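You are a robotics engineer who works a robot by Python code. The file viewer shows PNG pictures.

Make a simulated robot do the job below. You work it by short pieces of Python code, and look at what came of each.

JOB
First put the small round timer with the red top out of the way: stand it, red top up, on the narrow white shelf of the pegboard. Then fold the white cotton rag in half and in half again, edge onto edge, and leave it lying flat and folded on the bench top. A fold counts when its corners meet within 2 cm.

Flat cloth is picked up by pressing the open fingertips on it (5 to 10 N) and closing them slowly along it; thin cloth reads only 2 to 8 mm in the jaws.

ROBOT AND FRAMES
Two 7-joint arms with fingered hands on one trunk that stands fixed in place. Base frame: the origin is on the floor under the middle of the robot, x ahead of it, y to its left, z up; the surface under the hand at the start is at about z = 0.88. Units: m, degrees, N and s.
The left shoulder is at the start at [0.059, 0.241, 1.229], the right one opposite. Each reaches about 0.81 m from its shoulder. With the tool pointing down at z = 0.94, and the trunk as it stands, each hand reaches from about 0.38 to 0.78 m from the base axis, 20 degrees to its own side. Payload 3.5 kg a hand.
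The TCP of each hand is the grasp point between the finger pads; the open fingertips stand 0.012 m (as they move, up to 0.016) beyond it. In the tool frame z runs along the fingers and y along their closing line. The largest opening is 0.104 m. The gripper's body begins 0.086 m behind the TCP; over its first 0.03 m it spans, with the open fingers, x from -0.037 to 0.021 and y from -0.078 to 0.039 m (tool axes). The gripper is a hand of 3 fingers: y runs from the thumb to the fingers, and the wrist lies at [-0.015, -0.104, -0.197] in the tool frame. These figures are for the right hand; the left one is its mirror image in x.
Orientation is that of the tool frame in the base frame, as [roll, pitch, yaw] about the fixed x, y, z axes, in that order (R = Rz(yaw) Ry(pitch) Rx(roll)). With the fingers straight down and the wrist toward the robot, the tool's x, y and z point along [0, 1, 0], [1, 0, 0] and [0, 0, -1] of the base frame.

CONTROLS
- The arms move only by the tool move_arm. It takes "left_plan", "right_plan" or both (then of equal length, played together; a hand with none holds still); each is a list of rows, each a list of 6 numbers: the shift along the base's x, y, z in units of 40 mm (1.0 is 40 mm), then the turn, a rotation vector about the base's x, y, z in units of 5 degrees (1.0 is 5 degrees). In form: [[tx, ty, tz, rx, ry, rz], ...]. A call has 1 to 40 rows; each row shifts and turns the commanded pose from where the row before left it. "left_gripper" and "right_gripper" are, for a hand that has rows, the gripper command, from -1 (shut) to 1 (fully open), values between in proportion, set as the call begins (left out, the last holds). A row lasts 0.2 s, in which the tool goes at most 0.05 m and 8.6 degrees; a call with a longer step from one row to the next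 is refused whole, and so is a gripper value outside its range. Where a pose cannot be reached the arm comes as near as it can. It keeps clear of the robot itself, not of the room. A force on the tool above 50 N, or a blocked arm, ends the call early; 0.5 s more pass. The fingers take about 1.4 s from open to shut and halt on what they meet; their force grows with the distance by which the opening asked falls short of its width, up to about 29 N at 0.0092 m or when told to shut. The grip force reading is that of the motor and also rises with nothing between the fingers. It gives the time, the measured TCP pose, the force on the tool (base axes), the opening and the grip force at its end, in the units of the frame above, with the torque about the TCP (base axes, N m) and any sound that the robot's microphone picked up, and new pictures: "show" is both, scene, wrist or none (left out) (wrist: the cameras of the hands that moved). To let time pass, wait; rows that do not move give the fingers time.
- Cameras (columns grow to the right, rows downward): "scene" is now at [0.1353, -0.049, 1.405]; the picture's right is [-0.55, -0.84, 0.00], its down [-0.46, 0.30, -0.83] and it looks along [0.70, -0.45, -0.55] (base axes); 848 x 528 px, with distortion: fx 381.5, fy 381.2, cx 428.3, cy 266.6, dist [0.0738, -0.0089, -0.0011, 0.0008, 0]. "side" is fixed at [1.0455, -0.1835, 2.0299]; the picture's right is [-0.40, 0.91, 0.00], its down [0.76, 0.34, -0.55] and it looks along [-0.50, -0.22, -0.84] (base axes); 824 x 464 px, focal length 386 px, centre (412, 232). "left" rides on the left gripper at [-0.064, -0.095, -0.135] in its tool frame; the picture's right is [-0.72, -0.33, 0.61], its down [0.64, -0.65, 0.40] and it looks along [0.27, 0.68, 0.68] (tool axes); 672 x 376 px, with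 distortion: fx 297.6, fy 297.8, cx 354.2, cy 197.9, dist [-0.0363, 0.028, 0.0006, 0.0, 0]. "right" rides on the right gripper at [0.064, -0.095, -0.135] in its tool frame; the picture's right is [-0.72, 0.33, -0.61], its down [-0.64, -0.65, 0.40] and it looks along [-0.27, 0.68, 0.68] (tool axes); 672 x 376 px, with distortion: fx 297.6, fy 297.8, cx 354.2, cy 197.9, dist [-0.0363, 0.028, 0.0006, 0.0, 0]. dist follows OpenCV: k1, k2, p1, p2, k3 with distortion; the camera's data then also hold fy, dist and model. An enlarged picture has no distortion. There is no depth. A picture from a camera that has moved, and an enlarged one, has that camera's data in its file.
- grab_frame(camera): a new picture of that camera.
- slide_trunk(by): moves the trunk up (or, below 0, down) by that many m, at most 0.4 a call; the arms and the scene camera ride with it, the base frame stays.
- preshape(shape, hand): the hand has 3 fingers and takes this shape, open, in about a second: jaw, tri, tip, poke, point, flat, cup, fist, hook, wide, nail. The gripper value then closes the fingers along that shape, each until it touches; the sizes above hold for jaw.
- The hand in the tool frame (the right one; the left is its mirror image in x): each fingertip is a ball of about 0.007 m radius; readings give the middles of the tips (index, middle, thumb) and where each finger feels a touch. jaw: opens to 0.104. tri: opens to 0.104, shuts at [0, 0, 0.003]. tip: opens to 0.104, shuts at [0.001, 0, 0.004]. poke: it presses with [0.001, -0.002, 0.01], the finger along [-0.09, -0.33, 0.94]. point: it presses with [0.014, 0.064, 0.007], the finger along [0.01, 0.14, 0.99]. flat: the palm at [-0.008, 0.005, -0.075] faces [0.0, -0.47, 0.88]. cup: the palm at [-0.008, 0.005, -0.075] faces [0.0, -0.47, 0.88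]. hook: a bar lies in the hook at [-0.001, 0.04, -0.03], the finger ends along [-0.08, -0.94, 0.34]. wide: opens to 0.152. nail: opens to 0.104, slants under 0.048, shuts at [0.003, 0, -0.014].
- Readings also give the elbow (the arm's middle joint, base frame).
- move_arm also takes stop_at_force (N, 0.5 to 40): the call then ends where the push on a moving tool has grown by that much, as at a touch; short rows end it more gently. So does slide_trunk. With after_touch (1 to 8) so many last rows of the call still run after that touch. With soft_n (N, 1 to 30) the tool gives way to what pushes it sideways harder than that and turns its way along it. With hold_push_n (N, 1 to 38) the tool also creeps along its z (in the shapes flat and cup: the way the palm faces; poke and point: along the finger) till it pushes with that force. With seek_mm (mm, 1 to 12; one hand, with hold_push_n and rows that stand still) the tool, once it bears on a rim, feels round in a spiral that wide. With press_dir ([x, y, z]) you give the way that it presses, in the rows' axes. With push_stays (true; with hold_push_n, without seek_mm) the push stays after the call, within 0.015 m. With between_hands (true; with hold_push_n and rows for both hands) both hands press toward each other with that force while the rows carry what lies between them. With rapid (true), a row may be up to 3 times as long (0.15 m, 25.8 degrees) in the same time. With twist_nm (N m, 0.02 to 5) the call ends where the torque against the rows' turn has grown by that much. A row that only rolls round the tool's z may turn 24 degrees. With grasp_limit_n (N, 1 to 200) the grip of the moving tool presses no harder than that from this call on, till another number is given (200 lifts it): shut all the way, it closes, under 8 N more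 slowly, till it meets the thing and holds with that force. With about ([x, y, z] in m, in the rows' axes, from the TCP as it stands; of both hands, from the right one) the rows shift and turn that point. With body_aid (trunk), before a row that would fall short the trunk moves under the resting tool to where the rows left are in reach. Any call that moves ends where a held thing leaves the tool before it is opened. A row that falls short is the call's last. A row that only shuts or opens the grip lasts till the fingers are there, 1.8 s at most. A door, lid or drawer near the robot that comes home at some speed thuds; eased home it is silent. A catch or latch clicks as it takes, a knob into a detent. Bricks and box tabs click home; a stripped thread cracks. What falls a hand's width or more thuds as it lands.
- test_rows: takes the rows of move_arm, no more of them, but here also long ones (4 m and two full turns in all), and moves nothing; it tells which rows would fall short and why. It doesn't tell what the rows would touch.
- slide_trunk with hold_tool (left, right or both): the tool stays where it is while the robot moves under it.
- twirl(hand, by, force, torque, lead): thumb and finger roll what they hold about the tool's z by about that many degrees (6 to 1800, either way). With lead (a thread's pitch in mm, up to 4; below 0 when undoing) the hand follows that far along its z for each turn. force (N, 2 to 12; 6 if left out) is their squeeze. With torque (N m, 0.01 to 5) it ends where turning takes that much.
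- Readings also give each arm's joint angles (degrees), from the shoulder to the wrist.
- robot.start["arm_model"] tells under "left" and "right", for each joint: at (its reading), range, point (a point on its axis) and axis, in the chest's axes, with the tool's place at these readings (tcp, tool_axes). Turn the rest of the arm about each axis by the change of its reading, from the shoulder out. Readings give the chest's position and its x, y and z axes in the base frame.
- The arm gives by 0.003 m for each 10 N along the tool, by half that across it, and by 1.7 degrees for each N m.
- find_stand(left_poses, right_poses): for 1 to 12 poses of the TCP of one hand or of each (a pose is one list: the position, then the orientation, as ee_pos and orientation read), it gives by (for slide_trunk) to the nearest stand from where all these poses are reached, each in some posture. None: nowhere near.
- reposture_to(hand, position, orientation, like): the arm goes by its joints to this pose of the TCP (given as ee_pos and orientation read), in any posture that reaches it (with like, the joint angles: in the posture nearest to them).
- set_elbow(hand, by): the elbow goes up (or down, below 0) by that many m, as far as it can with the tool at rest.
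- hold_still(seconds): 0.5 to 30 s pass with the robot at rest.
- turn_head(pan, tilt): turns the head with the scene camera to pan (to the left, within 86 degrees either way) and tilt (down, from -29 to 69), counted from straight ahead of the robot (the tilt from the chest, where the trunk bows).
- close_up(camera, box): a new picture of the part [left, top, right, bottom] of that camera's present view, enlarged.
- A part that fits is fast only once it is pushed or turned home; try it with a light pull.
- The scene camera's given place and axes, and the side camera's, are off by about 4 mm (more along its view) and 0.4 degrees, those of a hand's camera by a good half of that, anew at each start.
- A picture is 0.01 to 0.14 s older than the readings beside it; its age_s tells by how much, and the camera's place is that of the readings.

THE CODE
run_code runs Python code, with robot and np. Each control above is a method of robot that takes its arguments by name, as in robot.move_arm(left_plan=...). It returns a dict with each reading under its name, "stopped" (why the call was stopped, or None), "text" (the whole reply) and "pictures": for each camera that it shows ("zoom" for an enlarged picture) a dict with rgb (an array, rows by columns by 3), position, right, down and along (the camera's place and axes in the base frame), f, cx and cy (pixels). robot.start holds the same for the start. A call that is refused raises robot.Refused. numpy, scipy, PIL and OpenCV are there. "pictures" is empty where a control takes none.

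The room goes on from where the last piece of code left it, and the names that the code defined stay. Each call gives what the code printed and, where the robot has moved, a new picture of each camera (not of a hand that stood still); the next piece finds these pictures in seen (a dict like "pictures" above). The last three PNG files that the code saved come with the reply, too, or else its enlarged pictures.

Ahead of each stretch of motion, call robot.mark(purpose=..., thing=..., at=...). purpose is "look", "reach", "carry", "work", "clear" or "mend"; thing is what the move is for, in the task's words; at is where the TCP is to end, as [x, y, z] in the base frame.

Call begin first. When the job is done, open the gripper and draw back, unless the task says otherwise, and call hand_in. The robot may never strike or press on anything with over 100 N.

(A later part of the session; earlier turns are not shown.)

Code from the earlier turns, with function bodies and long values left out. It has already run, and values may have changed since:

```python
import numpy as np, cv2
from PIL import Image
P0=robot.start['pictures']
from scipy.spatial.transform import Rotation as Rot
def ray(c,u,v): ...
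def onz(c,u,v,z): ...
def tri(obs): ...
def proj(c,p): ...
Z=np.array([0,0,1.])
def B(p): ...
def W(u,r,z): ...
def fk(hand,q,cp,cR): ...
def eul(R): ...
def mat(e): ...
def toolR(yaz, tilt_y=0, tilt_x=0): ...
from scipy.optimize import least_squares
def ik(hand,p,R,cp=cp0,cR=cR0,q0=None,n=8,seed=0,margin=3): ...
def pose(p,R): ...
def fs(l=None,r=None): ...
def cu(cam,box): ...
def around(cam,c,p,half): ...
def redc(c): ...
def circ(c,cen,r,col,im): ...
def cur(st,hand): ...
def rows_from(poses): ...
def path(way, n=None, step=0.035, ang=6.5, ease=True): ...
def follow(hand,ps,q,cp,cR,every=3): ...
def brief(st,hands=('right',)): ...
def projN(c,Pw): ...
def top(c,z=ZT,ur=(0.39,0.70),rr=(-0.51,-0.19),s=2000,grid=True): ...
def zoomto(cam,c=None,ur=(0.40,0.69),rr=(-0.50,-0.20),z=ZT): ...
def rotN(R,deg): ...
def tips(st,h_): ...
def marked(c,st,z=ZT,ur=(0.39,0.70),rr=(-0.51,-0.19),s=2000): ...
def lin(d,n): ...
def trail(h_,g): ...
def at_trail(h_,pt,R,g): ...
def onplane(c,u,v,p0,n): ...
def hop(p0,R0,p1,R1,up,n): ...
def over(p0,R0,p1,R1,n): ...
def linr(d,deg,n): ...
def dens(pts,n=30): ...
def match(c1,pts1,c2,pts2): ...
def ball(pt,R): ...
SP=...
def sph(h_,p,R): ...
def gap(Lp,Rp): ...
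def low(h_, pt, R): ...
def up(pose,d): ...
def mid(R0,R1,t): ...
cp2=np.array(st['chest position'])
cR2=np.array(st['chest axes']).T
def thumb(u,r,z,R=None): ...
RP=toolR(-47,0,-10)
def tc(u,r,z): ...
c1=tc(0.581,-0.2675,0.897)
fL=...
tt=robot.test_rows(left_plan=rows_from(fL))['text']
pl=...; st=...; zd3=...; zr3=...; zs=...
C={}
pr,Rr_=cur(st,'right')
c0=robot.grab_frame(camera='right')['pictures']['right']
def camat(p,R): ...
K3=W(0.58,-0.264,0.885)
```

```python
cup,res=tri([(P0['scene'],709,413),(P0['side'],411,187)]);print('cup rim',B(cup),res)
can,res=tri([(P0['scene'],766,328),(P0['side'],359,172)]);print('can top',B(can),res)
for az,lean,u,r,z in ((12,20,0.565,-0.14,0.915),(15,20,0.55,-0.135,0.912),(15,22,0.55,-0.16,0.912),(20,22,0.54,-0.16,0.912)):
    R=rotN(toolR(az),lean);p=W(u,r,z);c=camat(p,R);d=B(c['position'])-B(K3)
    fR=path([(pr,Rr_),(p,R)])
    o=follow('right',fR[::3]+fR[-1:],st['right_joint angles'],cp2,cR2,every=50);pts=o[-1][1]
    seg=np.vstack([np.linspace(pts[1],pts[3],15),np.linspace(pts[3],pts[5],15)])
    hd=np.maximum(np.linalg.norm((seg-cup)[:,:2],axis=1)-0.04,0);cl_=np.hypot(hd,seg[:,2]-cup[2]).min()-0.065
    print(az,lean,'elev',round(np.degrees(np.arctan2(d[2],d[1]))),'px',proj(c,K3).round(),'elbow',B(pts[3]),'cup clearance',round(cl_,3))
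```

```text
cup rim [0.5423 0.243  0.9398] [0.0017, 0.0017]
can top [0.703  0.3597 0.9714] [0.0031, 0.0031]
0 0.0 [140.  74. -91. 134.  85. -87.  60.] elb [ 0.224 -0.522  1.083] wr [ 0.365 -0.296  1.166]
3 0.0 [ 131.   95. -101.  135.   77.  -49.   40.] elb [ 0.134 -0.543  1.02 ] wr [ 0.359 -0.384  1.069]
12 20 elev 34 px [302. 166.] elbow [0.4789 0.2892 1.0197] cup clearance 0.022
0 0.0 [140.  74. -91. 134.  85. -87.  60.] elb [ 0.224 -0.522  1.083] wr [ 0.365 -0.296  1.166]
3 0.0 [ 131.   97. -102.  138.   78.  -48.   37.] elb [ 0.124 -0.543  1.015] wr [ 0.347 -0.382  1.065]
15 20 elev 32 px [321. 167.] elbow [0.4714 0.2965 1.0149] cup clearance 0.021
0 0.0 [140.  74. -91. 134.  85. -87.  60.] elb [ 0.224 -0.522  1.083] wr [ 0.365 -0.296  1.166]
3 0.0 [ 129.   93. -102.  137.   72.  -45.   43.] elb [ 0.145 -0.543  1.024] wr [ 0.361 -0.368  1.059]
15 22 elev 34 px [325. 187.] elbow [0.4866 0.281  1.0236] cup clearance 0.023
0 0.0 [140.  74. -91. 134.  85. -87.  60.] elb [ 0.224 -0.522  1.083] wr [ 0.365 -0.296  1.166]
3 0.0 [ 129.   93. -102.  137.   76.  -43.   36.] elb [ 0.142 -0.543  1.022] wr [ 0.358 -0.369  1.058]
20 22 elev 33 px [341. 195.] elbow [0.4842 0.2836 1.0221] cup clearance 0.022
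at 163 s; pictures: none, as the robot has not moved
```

```python
Lk=(W(0.565,-0.14,0.915),rotN(toolR(12),20))
fR=path([(pr,Rr_),Lk],n=7)
robot.mark(purpose='look',thing='white cotton rag',at=[float(x) for x in Lk[0]])
st=robot.move_arm(right_plan=rows_from(fR[:5]));print(B(np.array(st['right_elbow'])))
if st['right_elbow'][2]>1.025:
    st=robot.move_arm(right_plan=rows_from(fR[4:]));print(B(np.array(st['right_elbow'])))
brief(st)
c=robot.grab_frame(camera='right')['pictures']['right'];u_,v_=proj(c,K3)
zk=cu('right',[u_-56,v_-32,u_+56,v_+32]);zk2=cu('right',[u_-170,v_-90,u_+50,v_+70])
```

```text
[0.4981 0.265  1.0454]
[0.4793 0.2872 1.0294]
t 165.1 stopped None
right {'ee_pos': [0.4989, -0.2989, 0.914], 'orientation': [163.8, -12.4, 103.8], 'ft_force': [0.8, -0.1, 0.5], 'grip_width': 0.0, 'gripper_force': 29.3, 'fingertips': [[0.0071, 0.0035, 0.0032], [-0.0093, 0.0039, 0.0029], [-0.0007, -0.0006, 0.002]], 'joint angles': [126.1, 94.5, -99.3, 135.1, 74.9, -46.8, 40.7], 'elbow': [0.1358, -0.542, 1.0294]}
at 165 s; pictures: scene, right, side, 433_zoom.png, 434_zoom.png
```

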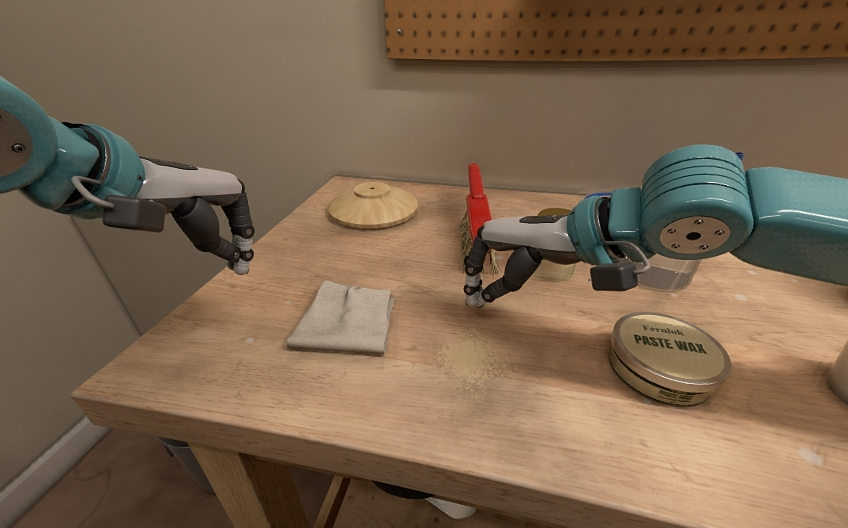

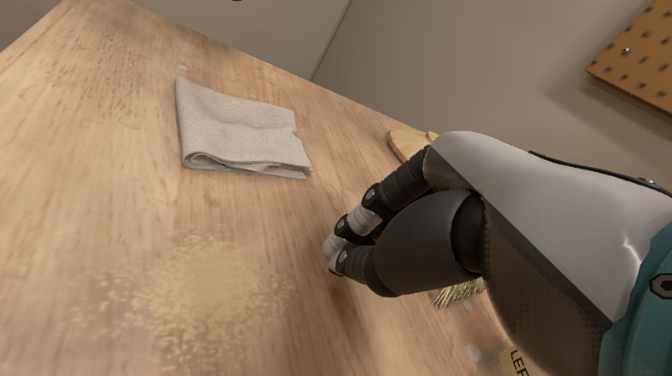

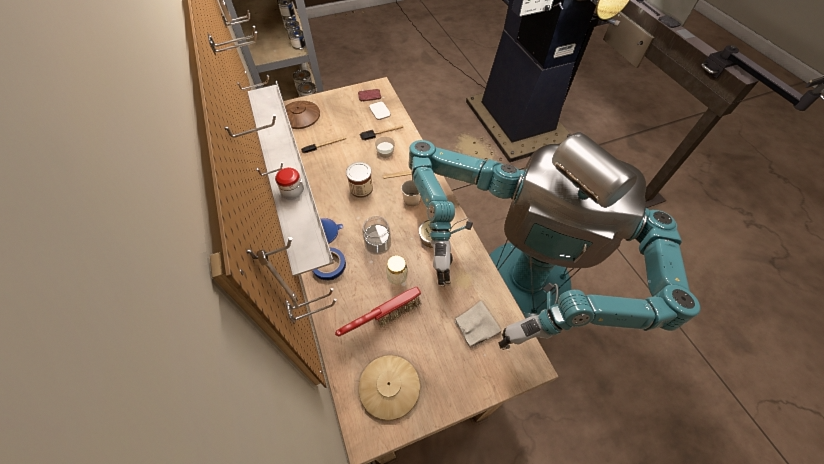

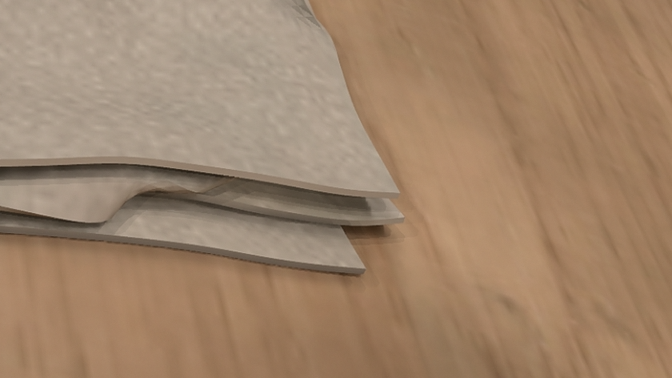

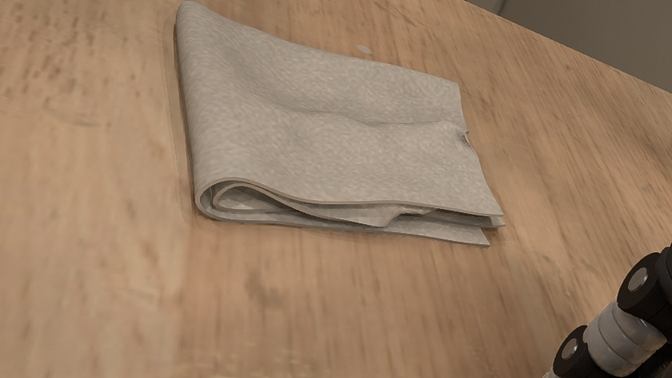

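```python
zkA=zk
pr,Rr_=cur(st,'right');c0=robot.grab_frame(camera='right')['pictures']['right']
for n,uv in dict(top=(399,194),second=(404,219),bottom=(364,270)).items(): print(n,proj(zk,C[n]).round(),uv)
print([ (q,proj(zk,W(*q)).round().tolist()) for q in ((0.576,-0.265,0.885),(0.582,-0.264,0.885),(0.588,-0.2667,0.887))])
wax=W(0.5357,0.0604,0.909)
q0=np.array(st['right_joint angles'])
def swivel(q,dz):
    p,R,pts=fk('right',q,cp2,cR2);tz=pts[3][2]+dz
    def f(x):
        pp,RR,pt=fk('right',x,cp2,cR2);return np.r_[(pp-p)*1000,Rot.from_matrix(RR@R.T).as_rotvec()*200,(pt[3][2]-tz)*1000]
    return least_squares(f,q).x
q1=swivel(q0,0.07);print(q1.round())
for az,lean,u,r,z in ((15,45,0.575,-0.19,0.905),(20,50,0.57,-0.19,0.905),(10,50,0.58,-0.19,0.905),(25,45,0.56,-0.17,0.905)):
    R=rotN(toolR(az),lean);p=W(u,r,z);c=camat(p,R);d=B(c['position'])-B(K3)
    fR=path([(pr,Rr_),(p,R)]);s=sph('right',p,R);lo=(s[:,2]-SP[:,3]).min()
    db=(np.linalg.norm(s-W(0.665,-0.146,0.915),axis=1)-SP[:,3]-0.03).min()
    o=follow('right',fR[::3]+fR[-1:],q1,cp2,cR2,every=50);pts=o[-1][1]
    seg=np.vstack([np.linspace(pts[1],pts[3],15),np.linspace(pts[3],pts[5],15)])
    cl_=np.hypot(np.maximum(np.linalg.norm((seg-cup)[:,:2],axis=1)-0.04,0),seg[:,2]-cup[2]).min()-0.06
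    cw=(np.hypot(np.maximum(np.linalg.norm((s-wax)[:,:2],axis=1)-0.05,0),s[:,2]-wax[2])-SP[:,3]).min()
    print(az,lean,'elev',round(np.degrees(np.arctan2(d[2],d[1]))),'px',proj(c,K3).round(),'low',round(lo,3),'elbow',B(pts[3]),'cup',round(cl_,3),'wax',round(cw,3),'brush',round(db,3))
```

```text
top [408. 201.] (399, 194)
second [411. 237.] (404, 219)
bottom [373. 277.] (364, 270)
[((0.576, -0.265, 0.885), [315.0, 182.0]), ((0.582, -0.264, 0.885), [351.0, 194.0]), ((0.588, -0.2667, 0.887), [386.0, 183.0])]
[ 221.   76. -202.  135.   75.  -32.   47.]
0 0.0 [ 170.   97. -138.  135.   76.  -53.   38.] elb [ 0.14  -0.542  0.997] wr [ 0.36  -0.384  1.067]
3 0.0 [ 158.   98. -147.  131.   48.  -14.   58.] elb [ 0.13  -0.541  0.987] wr [ 0.371 -0.398  0.977]
15 45 elev 23 px [299. 233.] low 0.892 elbow [0.4744 0.2905 0.9866] cup -0.013 wax 0.014 brush 0.035
0 0.0 [ 170.   97. -138.  135.   76.  -53.   38.] elb [ 0.14  -0.542  0.997] wr [ 0.36  -0.384  1.067]
3 0.0 [ 154.   99. -147.  130.   27.   -3.   73.] elb [ 0.124 -0.54   0.984] wr [ 0.369 -0.406  0.956]
20 50 elev 17 px [306. 243.] low 0.889 elbow [0.4701 0.2942 0.9837] cup -0.021 wax -0.007 brush 0.04
0 0.0 [ 170.   97. -138.  135.   76.  -53.   38.] elb [ 0.14  -0.542  0.997] wr [ 0.36  -0.384  1.067]
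3 0.0 [ 155.   99. -147.  131.   19.  -11.   90.] elb [ 0.126 -0.541  0.985] wr [ 0.367 -0.399  0.963]
10 50 elev 22 px [289. 239.] low 0.891 elbow [0.4716 0.293  0.9849] cup -0.017 wax -0.001 brush 0.025
0 0.0 [ 170.   97. -138.  135.   76.  -53.   38.] elb [ 0.14  -0.542  0.997] wr [ 0.36  -0.384  1.067]
3 0.0 [ 163.  109. -147.  131.   91.  -19.    2.] elb [ 0.102 -0.531  0.942] wr [ 0.356 -0.417  0.973]
25 45 elev 17 px [316. 232.] low 0.891 elbow [0.4475 0.3029 0.9422] cup -0.03 wax 0.009 brush 0.047
at 165 s; pictures: none, as the robot has not moved
```

```python
def avg(cam,box,n=5):
    ims=[cu(cam,box) for _ in range(n)];c=dict(ims[0]);c['rgb']=np.mean([i['rgb'].astype(float) for i in ims],0);return c
sa=avg('side',[452,312,472,329]);ra=avg('right',[u_-50,v_-22,u_+22,v_+18])
def enh(im,x0,y0,x1,y1,k,gam=0.7):
    a_=im[y0:y1,x0:x1];a_=(a_-a_.min())/(a_.max()-a_.min());return cv2.resize((a_**gam*255).astype(np.uint8),None,fx=k,fy=k,interpolation=cv2.INTER_CUBIC)
Image.fromarray(enh(sa['rgb'],260,170,480,400,3.5)).save('a.png');Image.fromarray(enh(ra['rgb'],0,100,672,330,1.6,0.9)).save('b.png')
```

```text
at 165 s; pictures: a.png, b.png
```

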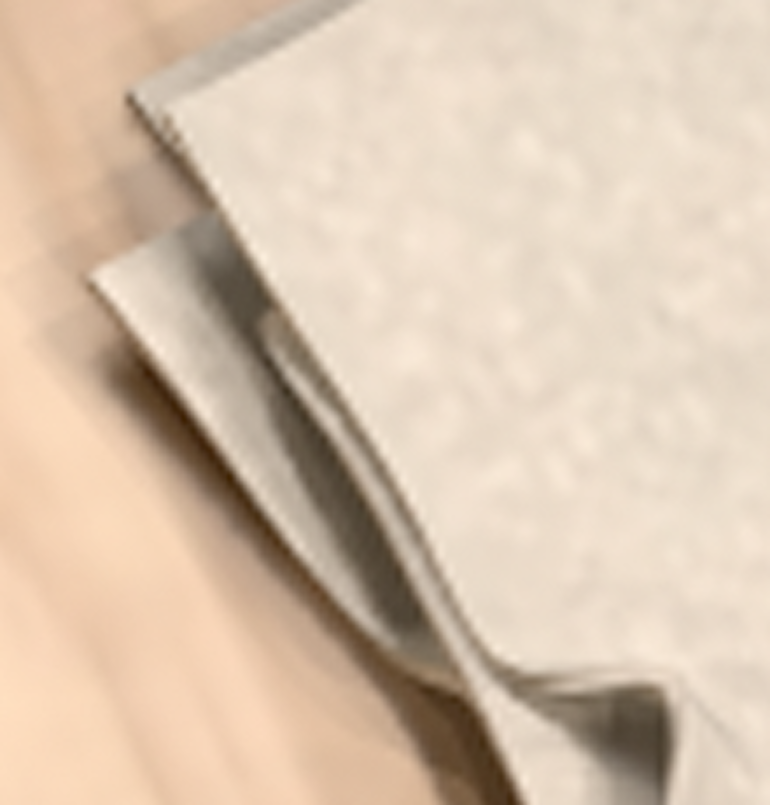

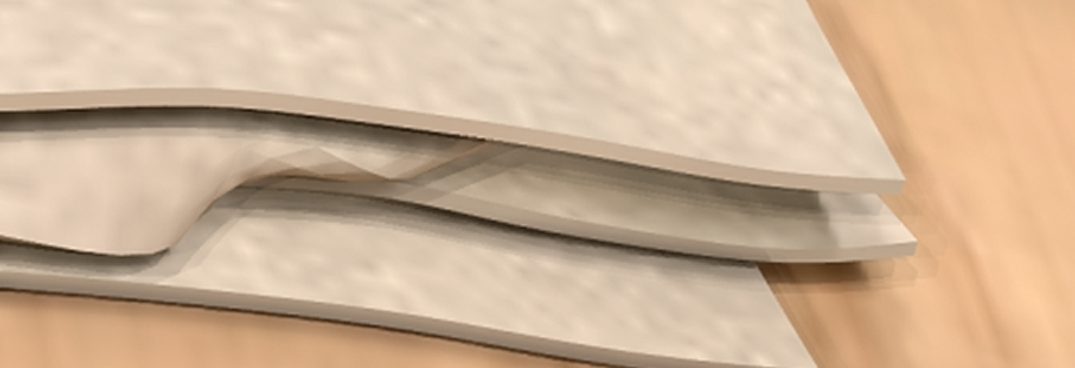

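```python
cp3=np.array([0.081,0,1.113]);cR3=Rot.from_euler('y',13.2,degrees=True).as_matrix()
q1=q0
for t in (0.25,0.5,0.75,1):
    q1=ik('right',pr,Rr_,cp2+(cp3-cp2)*t,Rot.from_euler('y',17.8-4.6*t,degrees=True).as_matrix(),q0=q1,margin=0)[0][1]
print(q1.round(),B(fk('right',q1,cp3,cR3)[2][3]))
for az,lean,u,r,z in ((25,42,0.585,-0.2,0.90),(30,42,0.585,-0.2,0.90),(20,45,0.59,-0.21,0.90),(15,48,0.595,-0.215,0.902),(22,45,0.575,-0.205,0.90)):
    R=rotN(toolR(az),lean);p=W(u,r,z);c=camat(p,R);d=B(c['position'])-B(K3)
    fR=path([(pr,Rr_),(p,R)]);s=sph('right',p,R);lo=(s[:,2]-SP[:,3]).min()
    db=(np.linalg.norm(s-W(0.665,-0.146,0.915),axis=1)-SP[:,3]-0.03).min()
    dj=(np.linalg.norm(s-W(0.699,-0.0485,0.945),axis=1)-SP[:,3]-0.035).min()
    o=follow('right',fR[::3]+fR[-1:],q1,cp3,cR3,every=50);pts=o[-1][1]
    seg=np.vstack([np.linspace(pts[1],pts[3],15),np.linspace(pts[3],pts[5],15)])
    cl_=np.hypot(np.maximum(np.linalg.norm((seg-cup)[:,:2],axis=1)-0.04,0),seg[:,2]-cup[2]).min()-0.06
    cw=(np.hypot(np.maximum(np.linalg.norm((s-wax)[:,:2],axis=1)-0.05,0),s[:,2]-wax[2])-SP[:,3]).min()
    print(az,lean,'elev',round(np.degrees(np.arctan2(d[2],d[1]))),'px',proj(c,K3).round(),'low',round(lo,3),'elbow',B(pts[3]),'cup',round(cl_,3),'wax',round(cw,3),'brush',round(db,3),'jar',round(dj,3))
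```

```text
[ 115.   89. -111.  130.   57.  -33.   49.] [0.4763 0.29   1.1045]
0 0.0 [ 115.   89. -111.  130.   57.  -33.   49.] elb [ 0.132 -0.542  1.105] wr [ 0.36  -0.384  1.067]
3 0.0 [  94.   81. -105.  114.   81.    9.   13.] elb [ 0.172 -0.534  1.089] wr [ 0.398 -0.41   0.979]
25 42 elev 20 px [302. 228.] low 0.887 elbow [0.4993 0.2563 1.0886] cup 0.055 wax 0.016 brush 0.03 jar 0.04
0 0.0 [ 115.   89. -111.  130.   57.  -33.   49.] elb [ 0.132 -0.542  1.105] wr [ 0.36  -0.384  1.067]
3 0.0 [  96.   81. -108.  112.   57.   11.   33.] elb [ 0.175 -0.534  1.09 ] wr [ 0.403 -0.417  0.977]
30 42 elev 18 px [306. 229.] low 0.886 elbow [0.501  0.2536 1.09  ] cup 0.055 wax 0.016 brush 0.031 jar 0.034
0 0.0 [ 115.   89. -111.  130.   57.  -33.   49.] elb [ 0.132 -0.542  1.105] wr [ 0.36  -0.384  1.067]
3 0.0 [ 36.  75. -41. 113.  21.  -1.  70.] elb [ 0.157 -0.527  1.029] wr [ 0.4   -0.402  0.97 ]
20 45 elev 21 px [294. 236.] low 0.886 elbow [0.4839 0.2619 1.029 ] cup 0.017 wax 0.008 brush 0.023 jar 0.04
0 0.0 [ 115.   89. -111.  130.   57.  -33.   49.] elb [ 0.132 -0.542  1.105] wr [ 0.36  -0.384  1.067]
3 0.0 [ 75.  79. -88. 113. -70. -14. 172.] elb [ 0.178 -0.531  1.069] wr [ 0.4   -0.398  0.964]
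15 48 elev 22 px [285. 245.] low 0.888 elbow [0.5011 0.2495 1.0689] cup 0.042 wax 0.003 brush 0.018 jar 0.04
0 0.0 [ 115.   89. -111.  130.   57.  -33.   49.] elb [ 0.132 -0.542  1.105] wr [ 0.36  -0.384  1.067]
3 0.0 [ 60.  81. -71. 116. -79.  -8. 172.] elb [ 0.162 -0.534  1.063] wr [ 0.388 -0.398  0.969]
22 45 elev 20 px [312. 238.] low 0.886 elbow [0.492  0.2627 1.0632] cup 0.037 wax 0.006 brush 0.035 jar 0.052
at 165 s; pictures: none, as the robot has not moved
```

```python
for az,ty,u,r,z in ((45,-55,0.615,-0.215,0.908),(35,-55,0.62,-0.215,0.908),(55,-58,0.61,-0.215,0.91),(45,-62,0.62,-0.225,0.912),(60,-60,0.60,-0.21,0.912)):
    R=toolR(az,ty);p=W(u,r,z);c=camat(p,R);d=B(c['position'])-B(K3)
    fR=path([(pr,Rr_),(W(0.59,-0.18,0.925),mid(Rr_,R,0.55)),(p,R)]);s=sph('right',p,R)
    lo=min((sph('right',*x)[:,2]-SP[:,3]).min() for x in fR)
    db=(np.linalg.norm(s-W(0.665,-0.146,0.915),axis=1)-SP[:,3]-0.03).min()
    dk=(np.linalg.norm(s-W(0.59,-0.255,0.885),axis=1)-SP[:,3]).min()
    o=follow('right',fR[::2]+fR[-1:],q0,cp2,cR2,every=50);pts=o[-1][1]
    print(az,ty,'cam',B(c['position']),'elev',round(np.degrees(np.arctan2(d[2],d[1]))),'px',proj(c,K3).round(),'low',round(lo,3),'elbow',B(pts[3]),round(min(x[1][3][2] for x in o),3),'brush',round(db,3),'rag',round(dk,3),robot.test_rows(right_plan=rows_from(fR))['text'][:21])
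```

```text
0 0.0 [127.  95. -98. 135.  77. -48.  40.] elb [ 0.134 -0.543  1.021] wr [ 0.36  -0.384  1.067]
8 0.0 [ 125.   64. -106.  135.   31.  -71.   20.] elb [ 0.283 -0.499  1.061] wr [ 0.405 -0.249  1.034]
45 -55 cam [ 0.4666 -0.1203  0.933 ] elev 18 px [340. 152.] low 0.894 elbow [0.5529 0.1528 1.0613] 1.021 brush 0.037 rag 0.023 every row is in reach
0 0.0 [127.  95. -98. 135.  77. -48.  40.] elb [ 0.134 -0.543  1.021] wr [ 0.36  -0.384  1.067]
8 0.0 [ 126.   57. -109.  132.   32.  -82.   29.] elb [ 0.312 -0.477  1.074] wr [ 0.417 -0.221  1.034]
35 -55 cam [ 0.4574 -0.1475  0.933 ] elev 22 px [336. 141.] low 0.894 elbow [0.5579 0.1169 1.0743] 1.021 brush 0.037 rag 0.024 every row is in reach
0 0.0 [127.  95. -98. 135.  77. -48.  40.] elb [ 0.134 -0.543  1.021] wr [ 0.36  -0.384  1.067]
8 0.0 [ 123.   71. -105.  137.   28.  -60.   11.] elb [ 0.254 -0.516  1.049] wr [ 0.393 -0.273  1.027]
55 -58 cam [ 0.4792 -0.0957  0.9272] elev 14 px [340. 163.] low 0.895 elbow [0.544  0.185  1.0487] 1.021 brush 0.038 rag 0.024 every row is in reach
0 0.0 [127.  95. -98. 135.  77. -48.  40.] elb [ 0.134 -0.543  1.021] wr [ 0.36  -0.384  1.067]
8 0.0 [ 123.   61. -109.  135.   22.  -75.   22.] elb [ 0.298 -0.49   1.06 ] wr [ 0.405 -0.235  1.018]
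45 -62 cam [ 0.4697 -0.1303  0.9187] elev 14 px [336. 150.] low 0.893 elbow [0.5568 0.1359 1.0604] 1.021 brush 0.041 rag 0.022 every row is in reach
0 0.0 [127.  95. -98. 135.  77. -48.  40.] elb [ 0.134 -0.543  1.021] wr [ 0.36  -0.384  1.067]
9 0.0 [ 122.   75. -105.  140.   27.  -55.    7.] elb [ 0.235 -0.524  1.042] wr [ 0.379 -0.285  1.024]
60 -60 cam [ 0.4796 -0.0797  0.9239] elev 12 px [337. 175.] low 0.897 elbow [0.5365 0.2043 1.0423] 1.021 brush 0.042 rag 0.031 every row is in reach
at 165 s; pictures: scene, side
```

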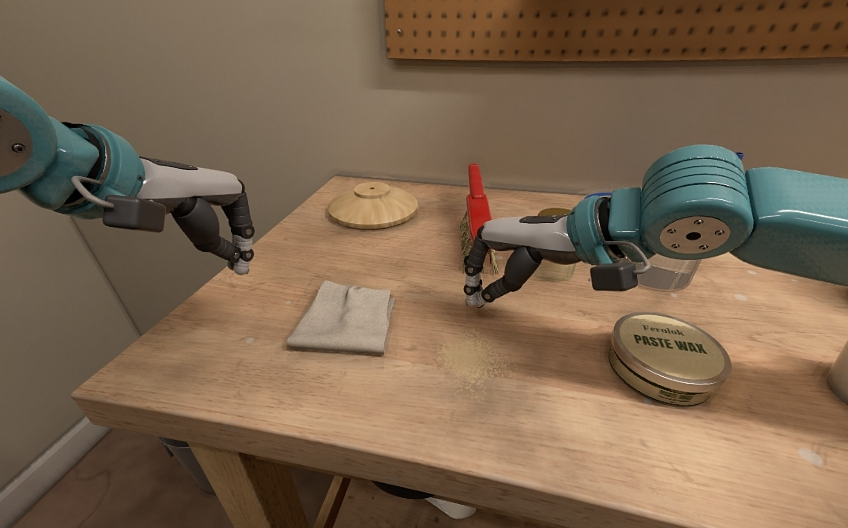

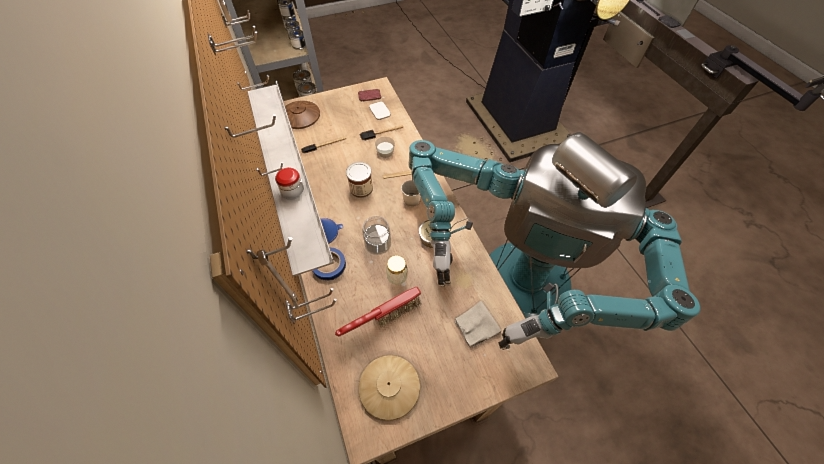

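```python
import inspect
brief(st,('left','right'))
for c in ('scene','side','left','right'):
    p=robot.grab_frame(camera=c)['pictures'][c]
    print(c, proj(p,K3))
```

```text
t 165.1 stopped None
left {'ee_pos': [0.6342, -0.0731, 0.9703], 'orientation': [170.5, 0.0, 42.6], 'ft_force': [-0.2, -0.6, -0.2], 'grip_width': 0.0, 'gripper_force': 29.3, 'fingertips': [[-0.0055, -0.0051, -0.0002], [0.0087, 0.0025, 0.0031], [0.0005, 0.0085, -0.0009]], 'joint angles': [118.4, 12.5, -83.7, 78.3, 81.7, -56.9, 23.6], 'elbow': [0.4229, 0.2777, 1.0899]}
right {'ee_pos': [0.4989, -0.2989, 0.914], 'orientation': [163.8, -12.4, 103.8], 'ft_force': [0.8, -0.1, 0.5], 'grip_width': 0.0, 'gripper_force': 29.3, 'fingertips': [[0.0071, 0.0035, 0.0032], [-0.0093, 0.0039, 0.0029], [-0.0007, -0.0006, 0.002]], 'joint angles': [126.1, 94.5, -99.3, 135.1, 74.9, -46.8, 40.7], 'elbow': [0.1358, -0.542, 1.0294]}
scene [386.3894 296.4903]
side [458.946  320.6011]
left [513.4634 133.19  ]
right [302.3472 166.3162]
at 165 s; pictures: none, as the robot has not moved
```

```python
from PIL import Image
cr=avg('right',[302-56,166-36,302+56,166+36]);cl=avg('left',[513-56,133-36,513+56,133+36])
def sv(c,name,lo=None,hi=None):
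    a=c['rgb'].astype(float)
    lo=np.percentile(a,1) if lo is None else lo;hi=np.percentile(a,99.8) if hi is None else hi
    Image.fromarray(np.clip((a-lo)/(hi-lo)*255,0,255).astype(np.uint8)).save(name)
sv(cr,'a.png');sv(cl,'b.png')
cs=zoomto('scene');sv(cs,'c.png')
```

```text
at 165 s; pictures: a.png, b.png, c.png
```

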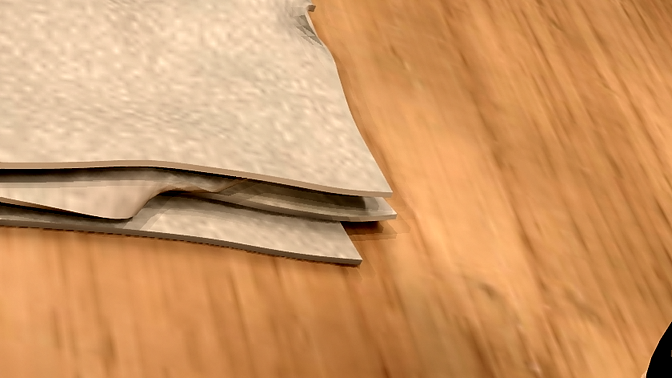

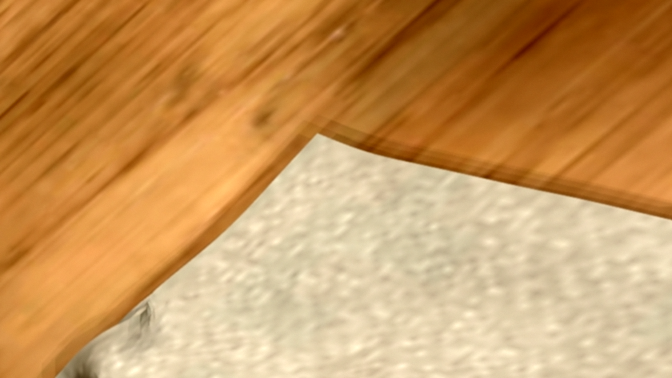

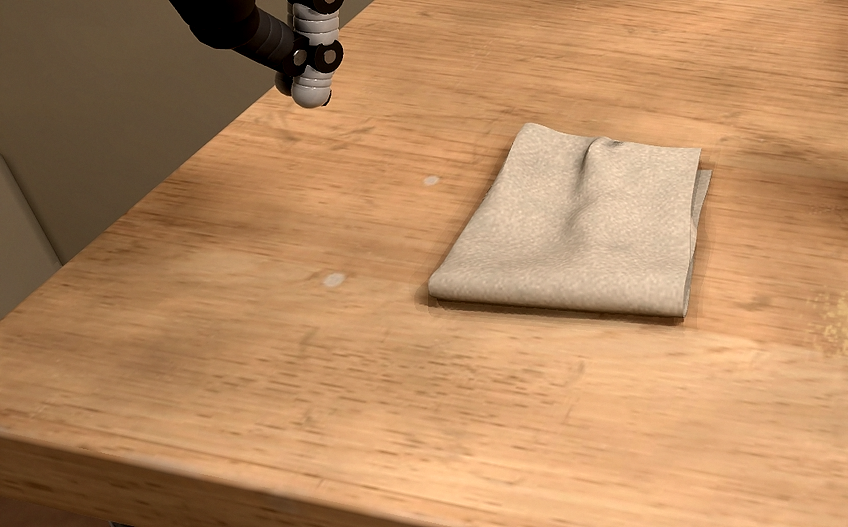

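```python
pr,Rr_=cur(st,'right'); R=toolR(55,-58)
way=path([(pr,Rr_),(W(0.59,-0.18,0.925),mid(Rr_,R,0.55)),(W(0.61,-0.215,0.91),R)])
rows=rows_from([(pr,Rr_)]+way) if 'start' not in inspect.signature(rows_from).parameters else None
print(np.round(rows,2))
print(robot.test_rows(right_plan=rows)['text'])
```

```text
[[ 0.    0.    0.    0.   -0.   -0.  ]
 [ 0.06  0.01  0.04 -0.4  -0.16  0.17]
 [ 0.12  0.02  0.06 -0.81 -0.32  0.35]
 [ 0.15  0.03  0.06 -1.01 -0.4   0.43]
 [ 0.15  0.03  0.05 -1.01 -0.4   0.43]
 [ 0.15  0.03  0.03 -1.01 -0.4   0.43]
 [ 0.16  0.03  0.02 -1.01 -0.4   0.43]
 [ 0.16  0.03  0.01 -1.01 -0.4   0.43]
 [ 0.16  0.04  0.   -1.01 -0.4   0.43]
 [ 0.16  0.04 -0.01 -1.01 -0.4   0.43]
 [ 0.16  0.04 -0.03 -1.01 -0.4   0.43]
 [ 0.16  0.04 -0.05 -1.01 -0.4   0.43]
 [ 0.16  0.05 -0.07 -1.01 -0.4   0.43]
 [ 0.16  0.05 -0.09 -1.01 -0.4   0.43]
 [ 0.13  0.04 -0.08 -0.81 -0.32  0.35]
 [ 0.07  0.02 -0.04 -0.4  -0.16  0.17]]
every row is in reach
right fingertips at the last pose, as now bent (base frame): [[0.586, -0.277, 0.903], [0.592, -0.281, 0.917], [0.585, -0.282, 0.911]]
at 165 s; pictures: scene, side
```

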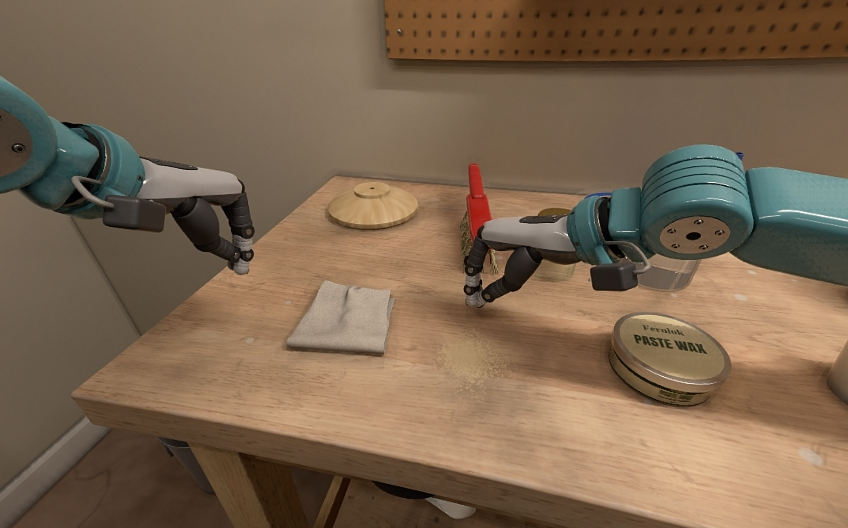

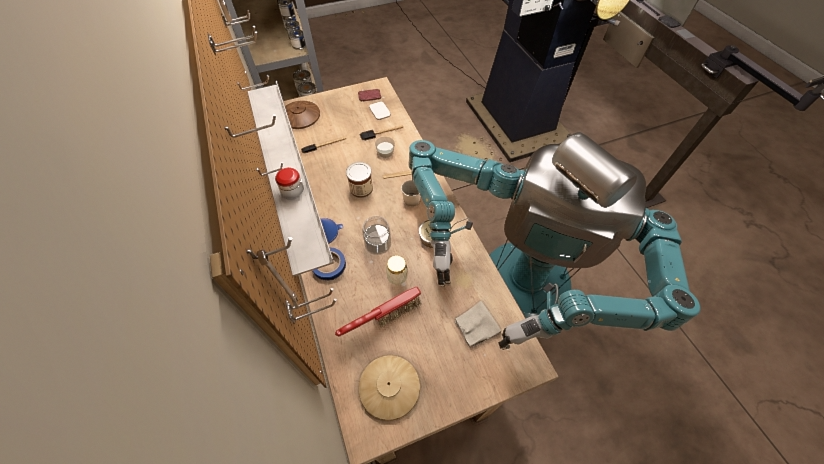

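```python
c0=robot.grab_frame(camera='right')['pictures']['right']
cc=camat(*way[-1]);print(B(cc['position']),proj(cc,K3))
rows=rows_from(way)
robot.mark(purpose='look',thing='inner corner of the white cotton rag',at=[float(x) for x in way[-1][0]])
st=robot.move_arm(right_plan=rows,stop_at_force=6)
brief(st)
c1=robot.grab_frame(camera='right')['pictures']['right'];u,v=proj(c1,K3);print(u,v,B(c1['position']))
cz=avg('right',[u-56,v-32,u+56,v+32]);sv(cz,'a.png')
```

```text
[ 0.4792 -0.0957  0.9272] [339.5554 162.8887]
t 169.4 stopped None
right {'ee_pos': [0.5831, -0.28, 0.9096], 'orientation': [-179.5, 58.4, 145.6], 'ft_force': [0.1, 0.0, 0.4], 'grip_width': 0.0, 'gripper_force': 29.5, 'fingertips': [[0.0071, 0.0035, 0.0032], [-0.0093, 0.0039, 0.0029], [-0.0007, -0.0006, 0.002]], 'joint angles': [120.9, 70.2, -106.7, 136.8, 25.7, -59.7, 12.2], 'elbow': [0.2529, -0.5181, 1.0576]}
338.936365381533 163.74994156722857 [ 0.4784 -0.0943  0.928 ]
at 169 s; pictures: scene, right, side, a.png
```

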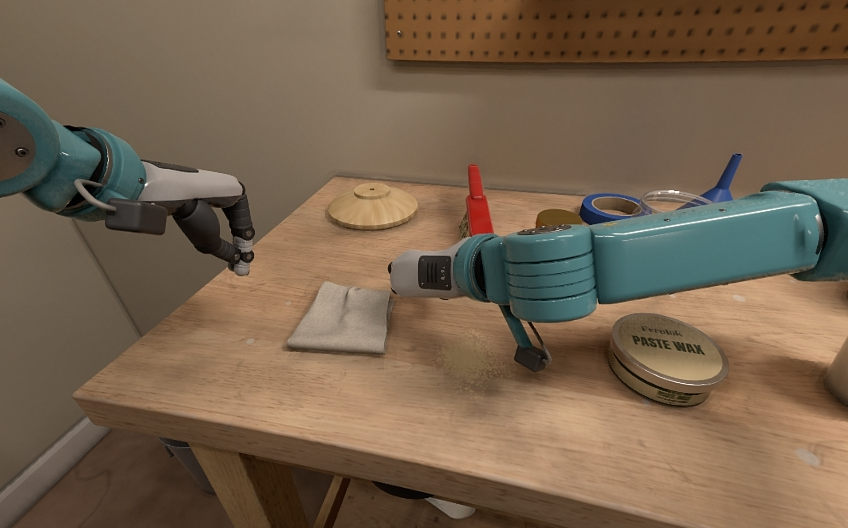

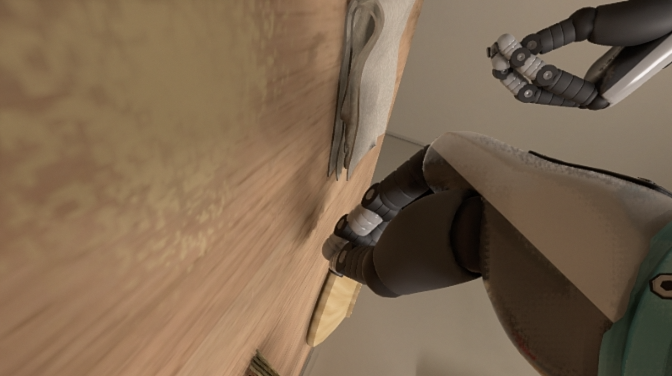

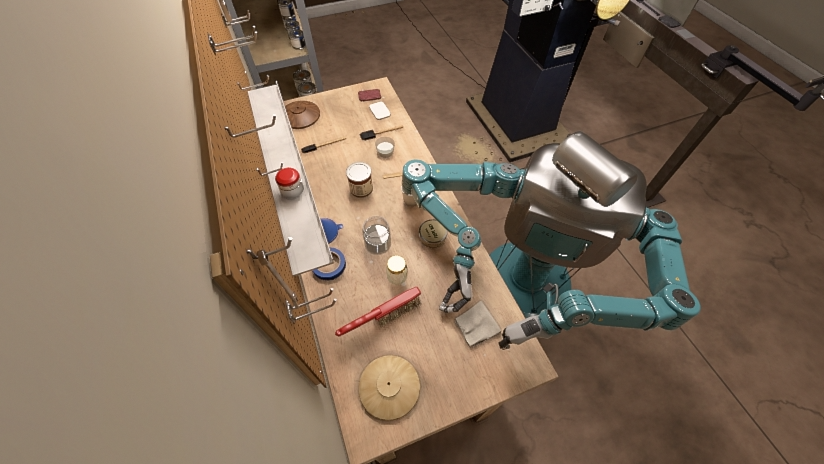

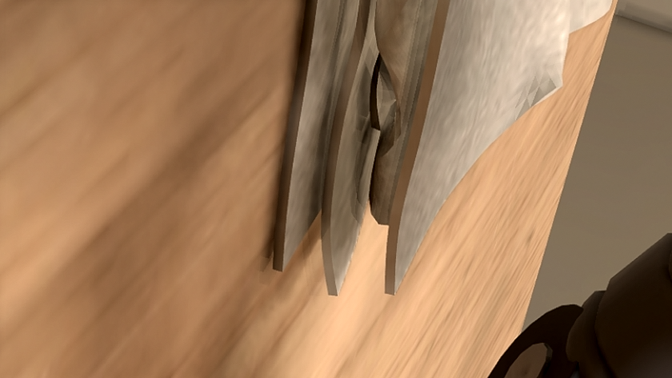

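```python
cz=avg('right',[u-50,v-28,u+50,v+28],n=8)
cz2=avg('right',[u-50,v-85,u+50,v-29],n=8)
czw=avg('right',[u-160,0,u+160,190],n=8)
def svr(c,name,box=None,s=1,gam=0.7):
    a=c['rgb'].astype(float)
    if box: a=a[box[1]:box[3],box[0]:box[2]]
    lo=np.percentile(a,0.5);hi=np.percentile(a,99.8)
    im=Image.fromarray((np.clip((a-lo)/(hi-lo),0,1)**gam*255).astype(np.uint8))
    im=im.resize((int(im.width*s),int(im.height*s)),Image.BICUBIC).rotate(90,expand=True);im.save(name)
svr(cz,'a.png',[240,0,480,376],3);svr(cz2,'b.png',[280,0,560,376],3);svr(czw,'c.png',[280,0,520,376],3)
print(cz['rgb'].shape,cz['f'],cz['cx'],cz['cy'])
```

```text
(378, 672, 3) 1994.5 445.0 423.3
at 169 s; pictures: a.png, b.png, c.png
```

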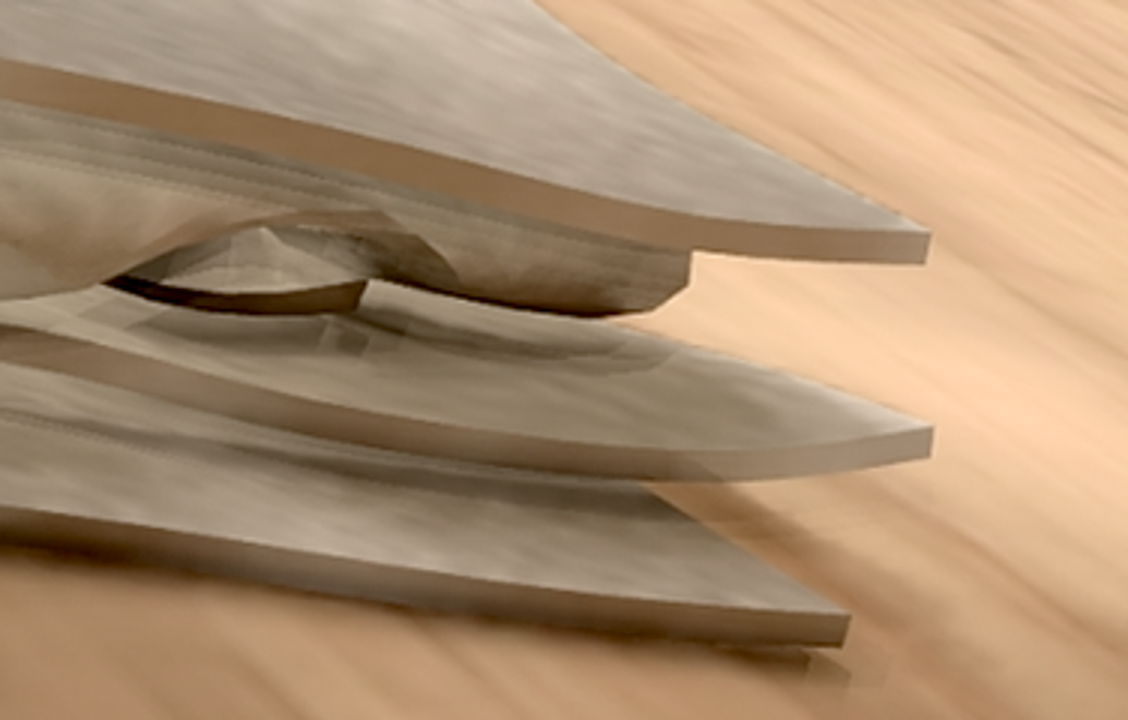

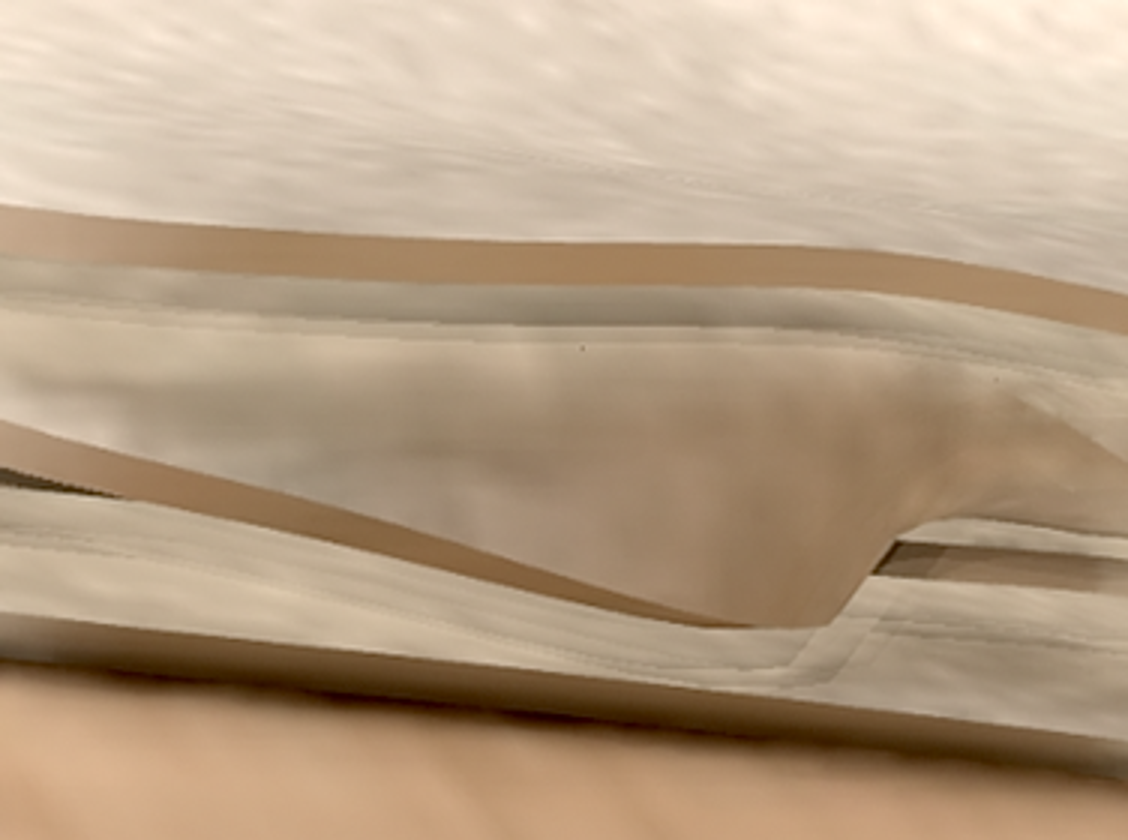

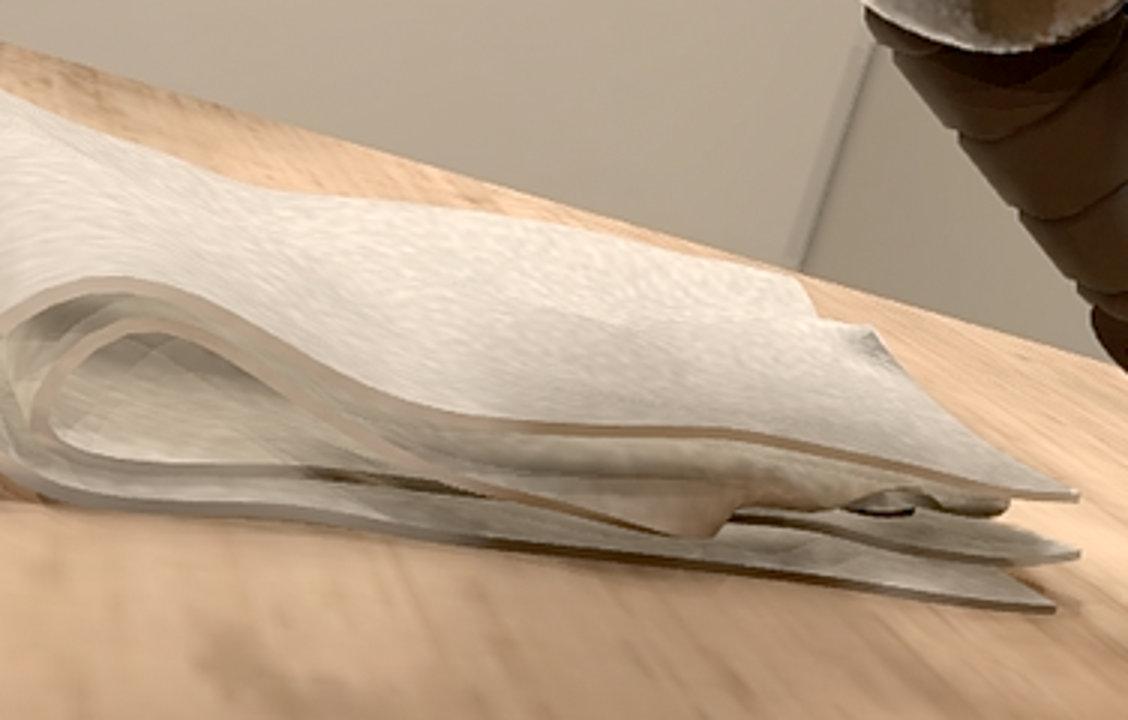

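```python
def unrot(x,y,box,s): return box[2]-y/s, box[0-0+1]+x/s
bx=[240,0,480,376]
for nm,(x,y) in dict(top=(928,247),second=(932,442),bottom=(848,630),ear_tip=(363,295),ear_l=(110,283),far_end=(690,270),bend=(380,212),peak=(265,228)).items():
    uu,vv=unrot(x,y,bx,3)
    print(nm,round(uu),round(vv),[tuple(np.round(B(onz(cz,uu,vv,z))[:2],4)) for z in (0.880,0.882,0.884,0.886,0.888,0.891)])
# triangulate with previous view
for nm,a,b in (('top',(928,247),(391,194)),('second',(932,442),(397,216)),('bottom',(848,630),(361,262))):
    uu,vv=unrot(*a,bx,3);p,e=tri([(cz,uu,vv),(cr,*b)]);print(nm,B(p),e)
uu,vv=unrot(800,628,[280,0,560,376],3);p,e=tri([(cz2,uu,vv),(cr,128,218)]);print('A',B(p),e)
print(B(cr['position']))
a=cr['rgb'][140:250,100:420].astype(float);Image.fromarray((np.clip(a/220,0,1)**0.6*255).astype(np.uint8)).resize((1280,440),Image.BICUBIC).save('a.png')
```

```text
top 398 309 [(np.float64(0.6333), np.float64(-0.328)), (np.float64(0.6268), np.float64(-0.3183)), (np.float64(0.6204), np.float64(-0.3085)), (np.float64(0.6139), np.float64(-0.2988)), (np.float64(0.6075), np.float64(-0.2891)), (np.float64(0.5978), np.float64(-0.2745))]
second 333 311 [(np.float64(0.6115), np.float64(-0.2902)), (np.float64(0.606), np.float64(-0.282)), (np.float64(0.6004), np.float64(-0.2739)), (np.float64(0.5949), np.float64(-0.2657)), (np.float64(0.5893), np.float64(-0.2575)), (np.float64(0.581), np.float64(-0.2453))]
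bottom 270 283 [(np.float64(0.5912), np.float64(-0.2612)), (np.float64(0.5865), np.float64(-0.2543)), (np.float64(0.5818), np.float64(-0.2473)), (np.float64(0.5771), np.float64(-0.2403)), (np.float64(0.5724), np.float64(-0.2334)), (np.float64(0.5653), np.float64(-0.223))]
ear_tip 382 121 [(np.float64(0.5875), np.float64(-0.2949)), (np.float64(0.5829), np.float64(-0.2866)), (np.float64(0.5784), np.float64(-0.2782)), (np.float64(0.5739), np.float64(-0.2698)), (np.float64(0.5693), np.float64(-0.2615)), (np.float64(0.5625), np.float64(-0.2489))]
ear_l 386 37 [(np.float64(0.5741), np.float64(-0.2887)), (np.float64(0.5701), np.float64(-0.2806)), (np.float64(0.5661), np.float64(-0.2725)), (np.float64(0.5621), np.float64(-0.2644)), (np.float64(0.5581), np.float64(-0.2563)), (np.float64(0.5522), np.float64(-0.2441))]
far_end 390 230 [(np.float64(0.6114), np.float64(-0.3118)), (np.float64(0.6058), np.float64(-0.3028)), (np.float64(0.6003), np.float64(-0.2937)), (np.float64(0.5947), np.float64(-0.2846)), (np.float64(0.5892), np.float64(-0.2756)), (np.float64(0.5809), np.float64(-0.262))]
bend 409 127 [(np.float64(0.5952), np.float64(-0.3099)), (np.float64(0.5903), np.float64(-0.3009)), (np.float64(0.5854), np.float64(-0.292)), (np.float64(0.5806), np.float64(-0.283)), (np.float64(0.5757), np.float64(-0.274)), (np.float64(0.5684), np.float64(-0.2605))]
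peak 404 88 [(np.float64(0.5866), np.float64(-0.3026)), (np.float64(0.5821), np.float64(-0.2939)), (np.float64(0.5776), np.float64(-0.2853)), (np.float64(0.5731), np.float64(-0.2766)), (np.float64(0.5686), np.float64(-0.2679)), (np.float64(0.5618), np.float64(-0.2549))]
top [ 0.5819 -0.2509  0.8959] [0.0002, 0.0002]
second [ 0.588  -0.2558  0.8885] [0.0001, 0.0001]
bottom [ 0.5803 -0.2454  0.8846] [0.0002, 0.0002]
A [ 0.5384 -0.2405  0.8866] [0.0003, 0.0003]
[ 0.4624 -0.0523  1.0295]
at 169 s; pictures: a.png
```

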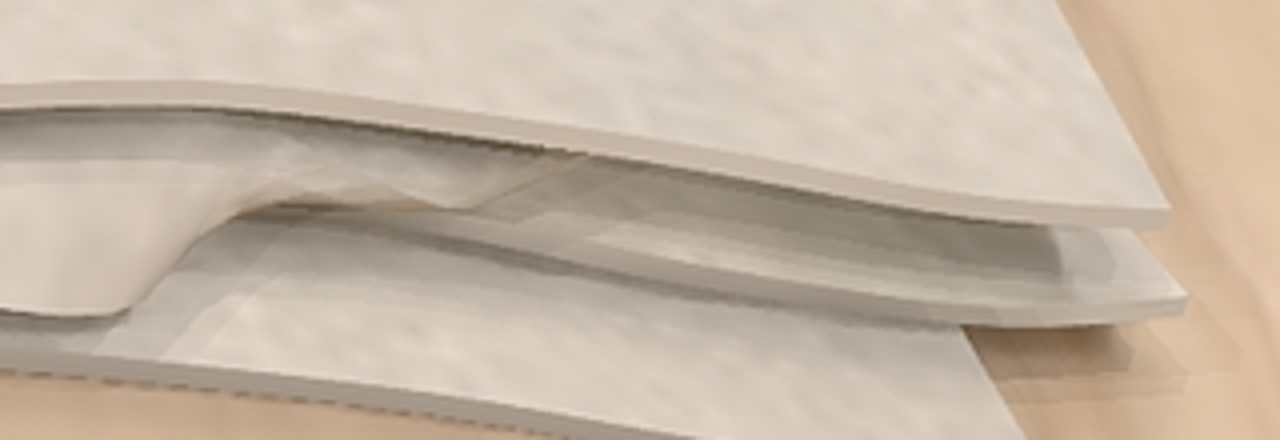

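```python
p,R=cur(st,'right');tgt=p+W(0.004,-0.012,0.018)
robot.mark(purpose='look',thing='inner corner of the white cotton rag',at=[float(x) for x in tgt])
st=robot.move_arm(right_plan=rows_from(path([(p,R),(tgt,R)],n=3)))
brief(st)
c2=robot.grab_frame(camera='right')['pictures']['right'];u2,v2=proj(c2,K3);print(u2,v2,B(c2['position']))
cy=avg('right',[u2-50,v2-28,u2+50,v2+28],n=8);svr(cy,'a.png',bx,3)
```

```text
t 170.4 stopped None
right {'ee_pos': [0.5938, -0.2747, 0.9283], 'orientation': [-179.8, 58.3, 145.3], 'ft_force': [0.0, 0.3, 0.2], 'grip_width': 0.0, 'gripper_force': 29.2, 'fingertips': [[0.0071, 0.0035, 0.0032], [-0.0093, 0.0039, 0.0029], [-0.0007, -0.0006, 0.002]], 'joint angles': [125.4, 68.4, -104.6, 135.1, 32.4, -60.7, 9.5], 'elbow': [0.2614, -0.51, 1.0571]}
308.6097180025939 156.5299882636534 [ 0.484  -0.1077  0.9456]
at 170 s; pictures: scene, right, side, a.png
```

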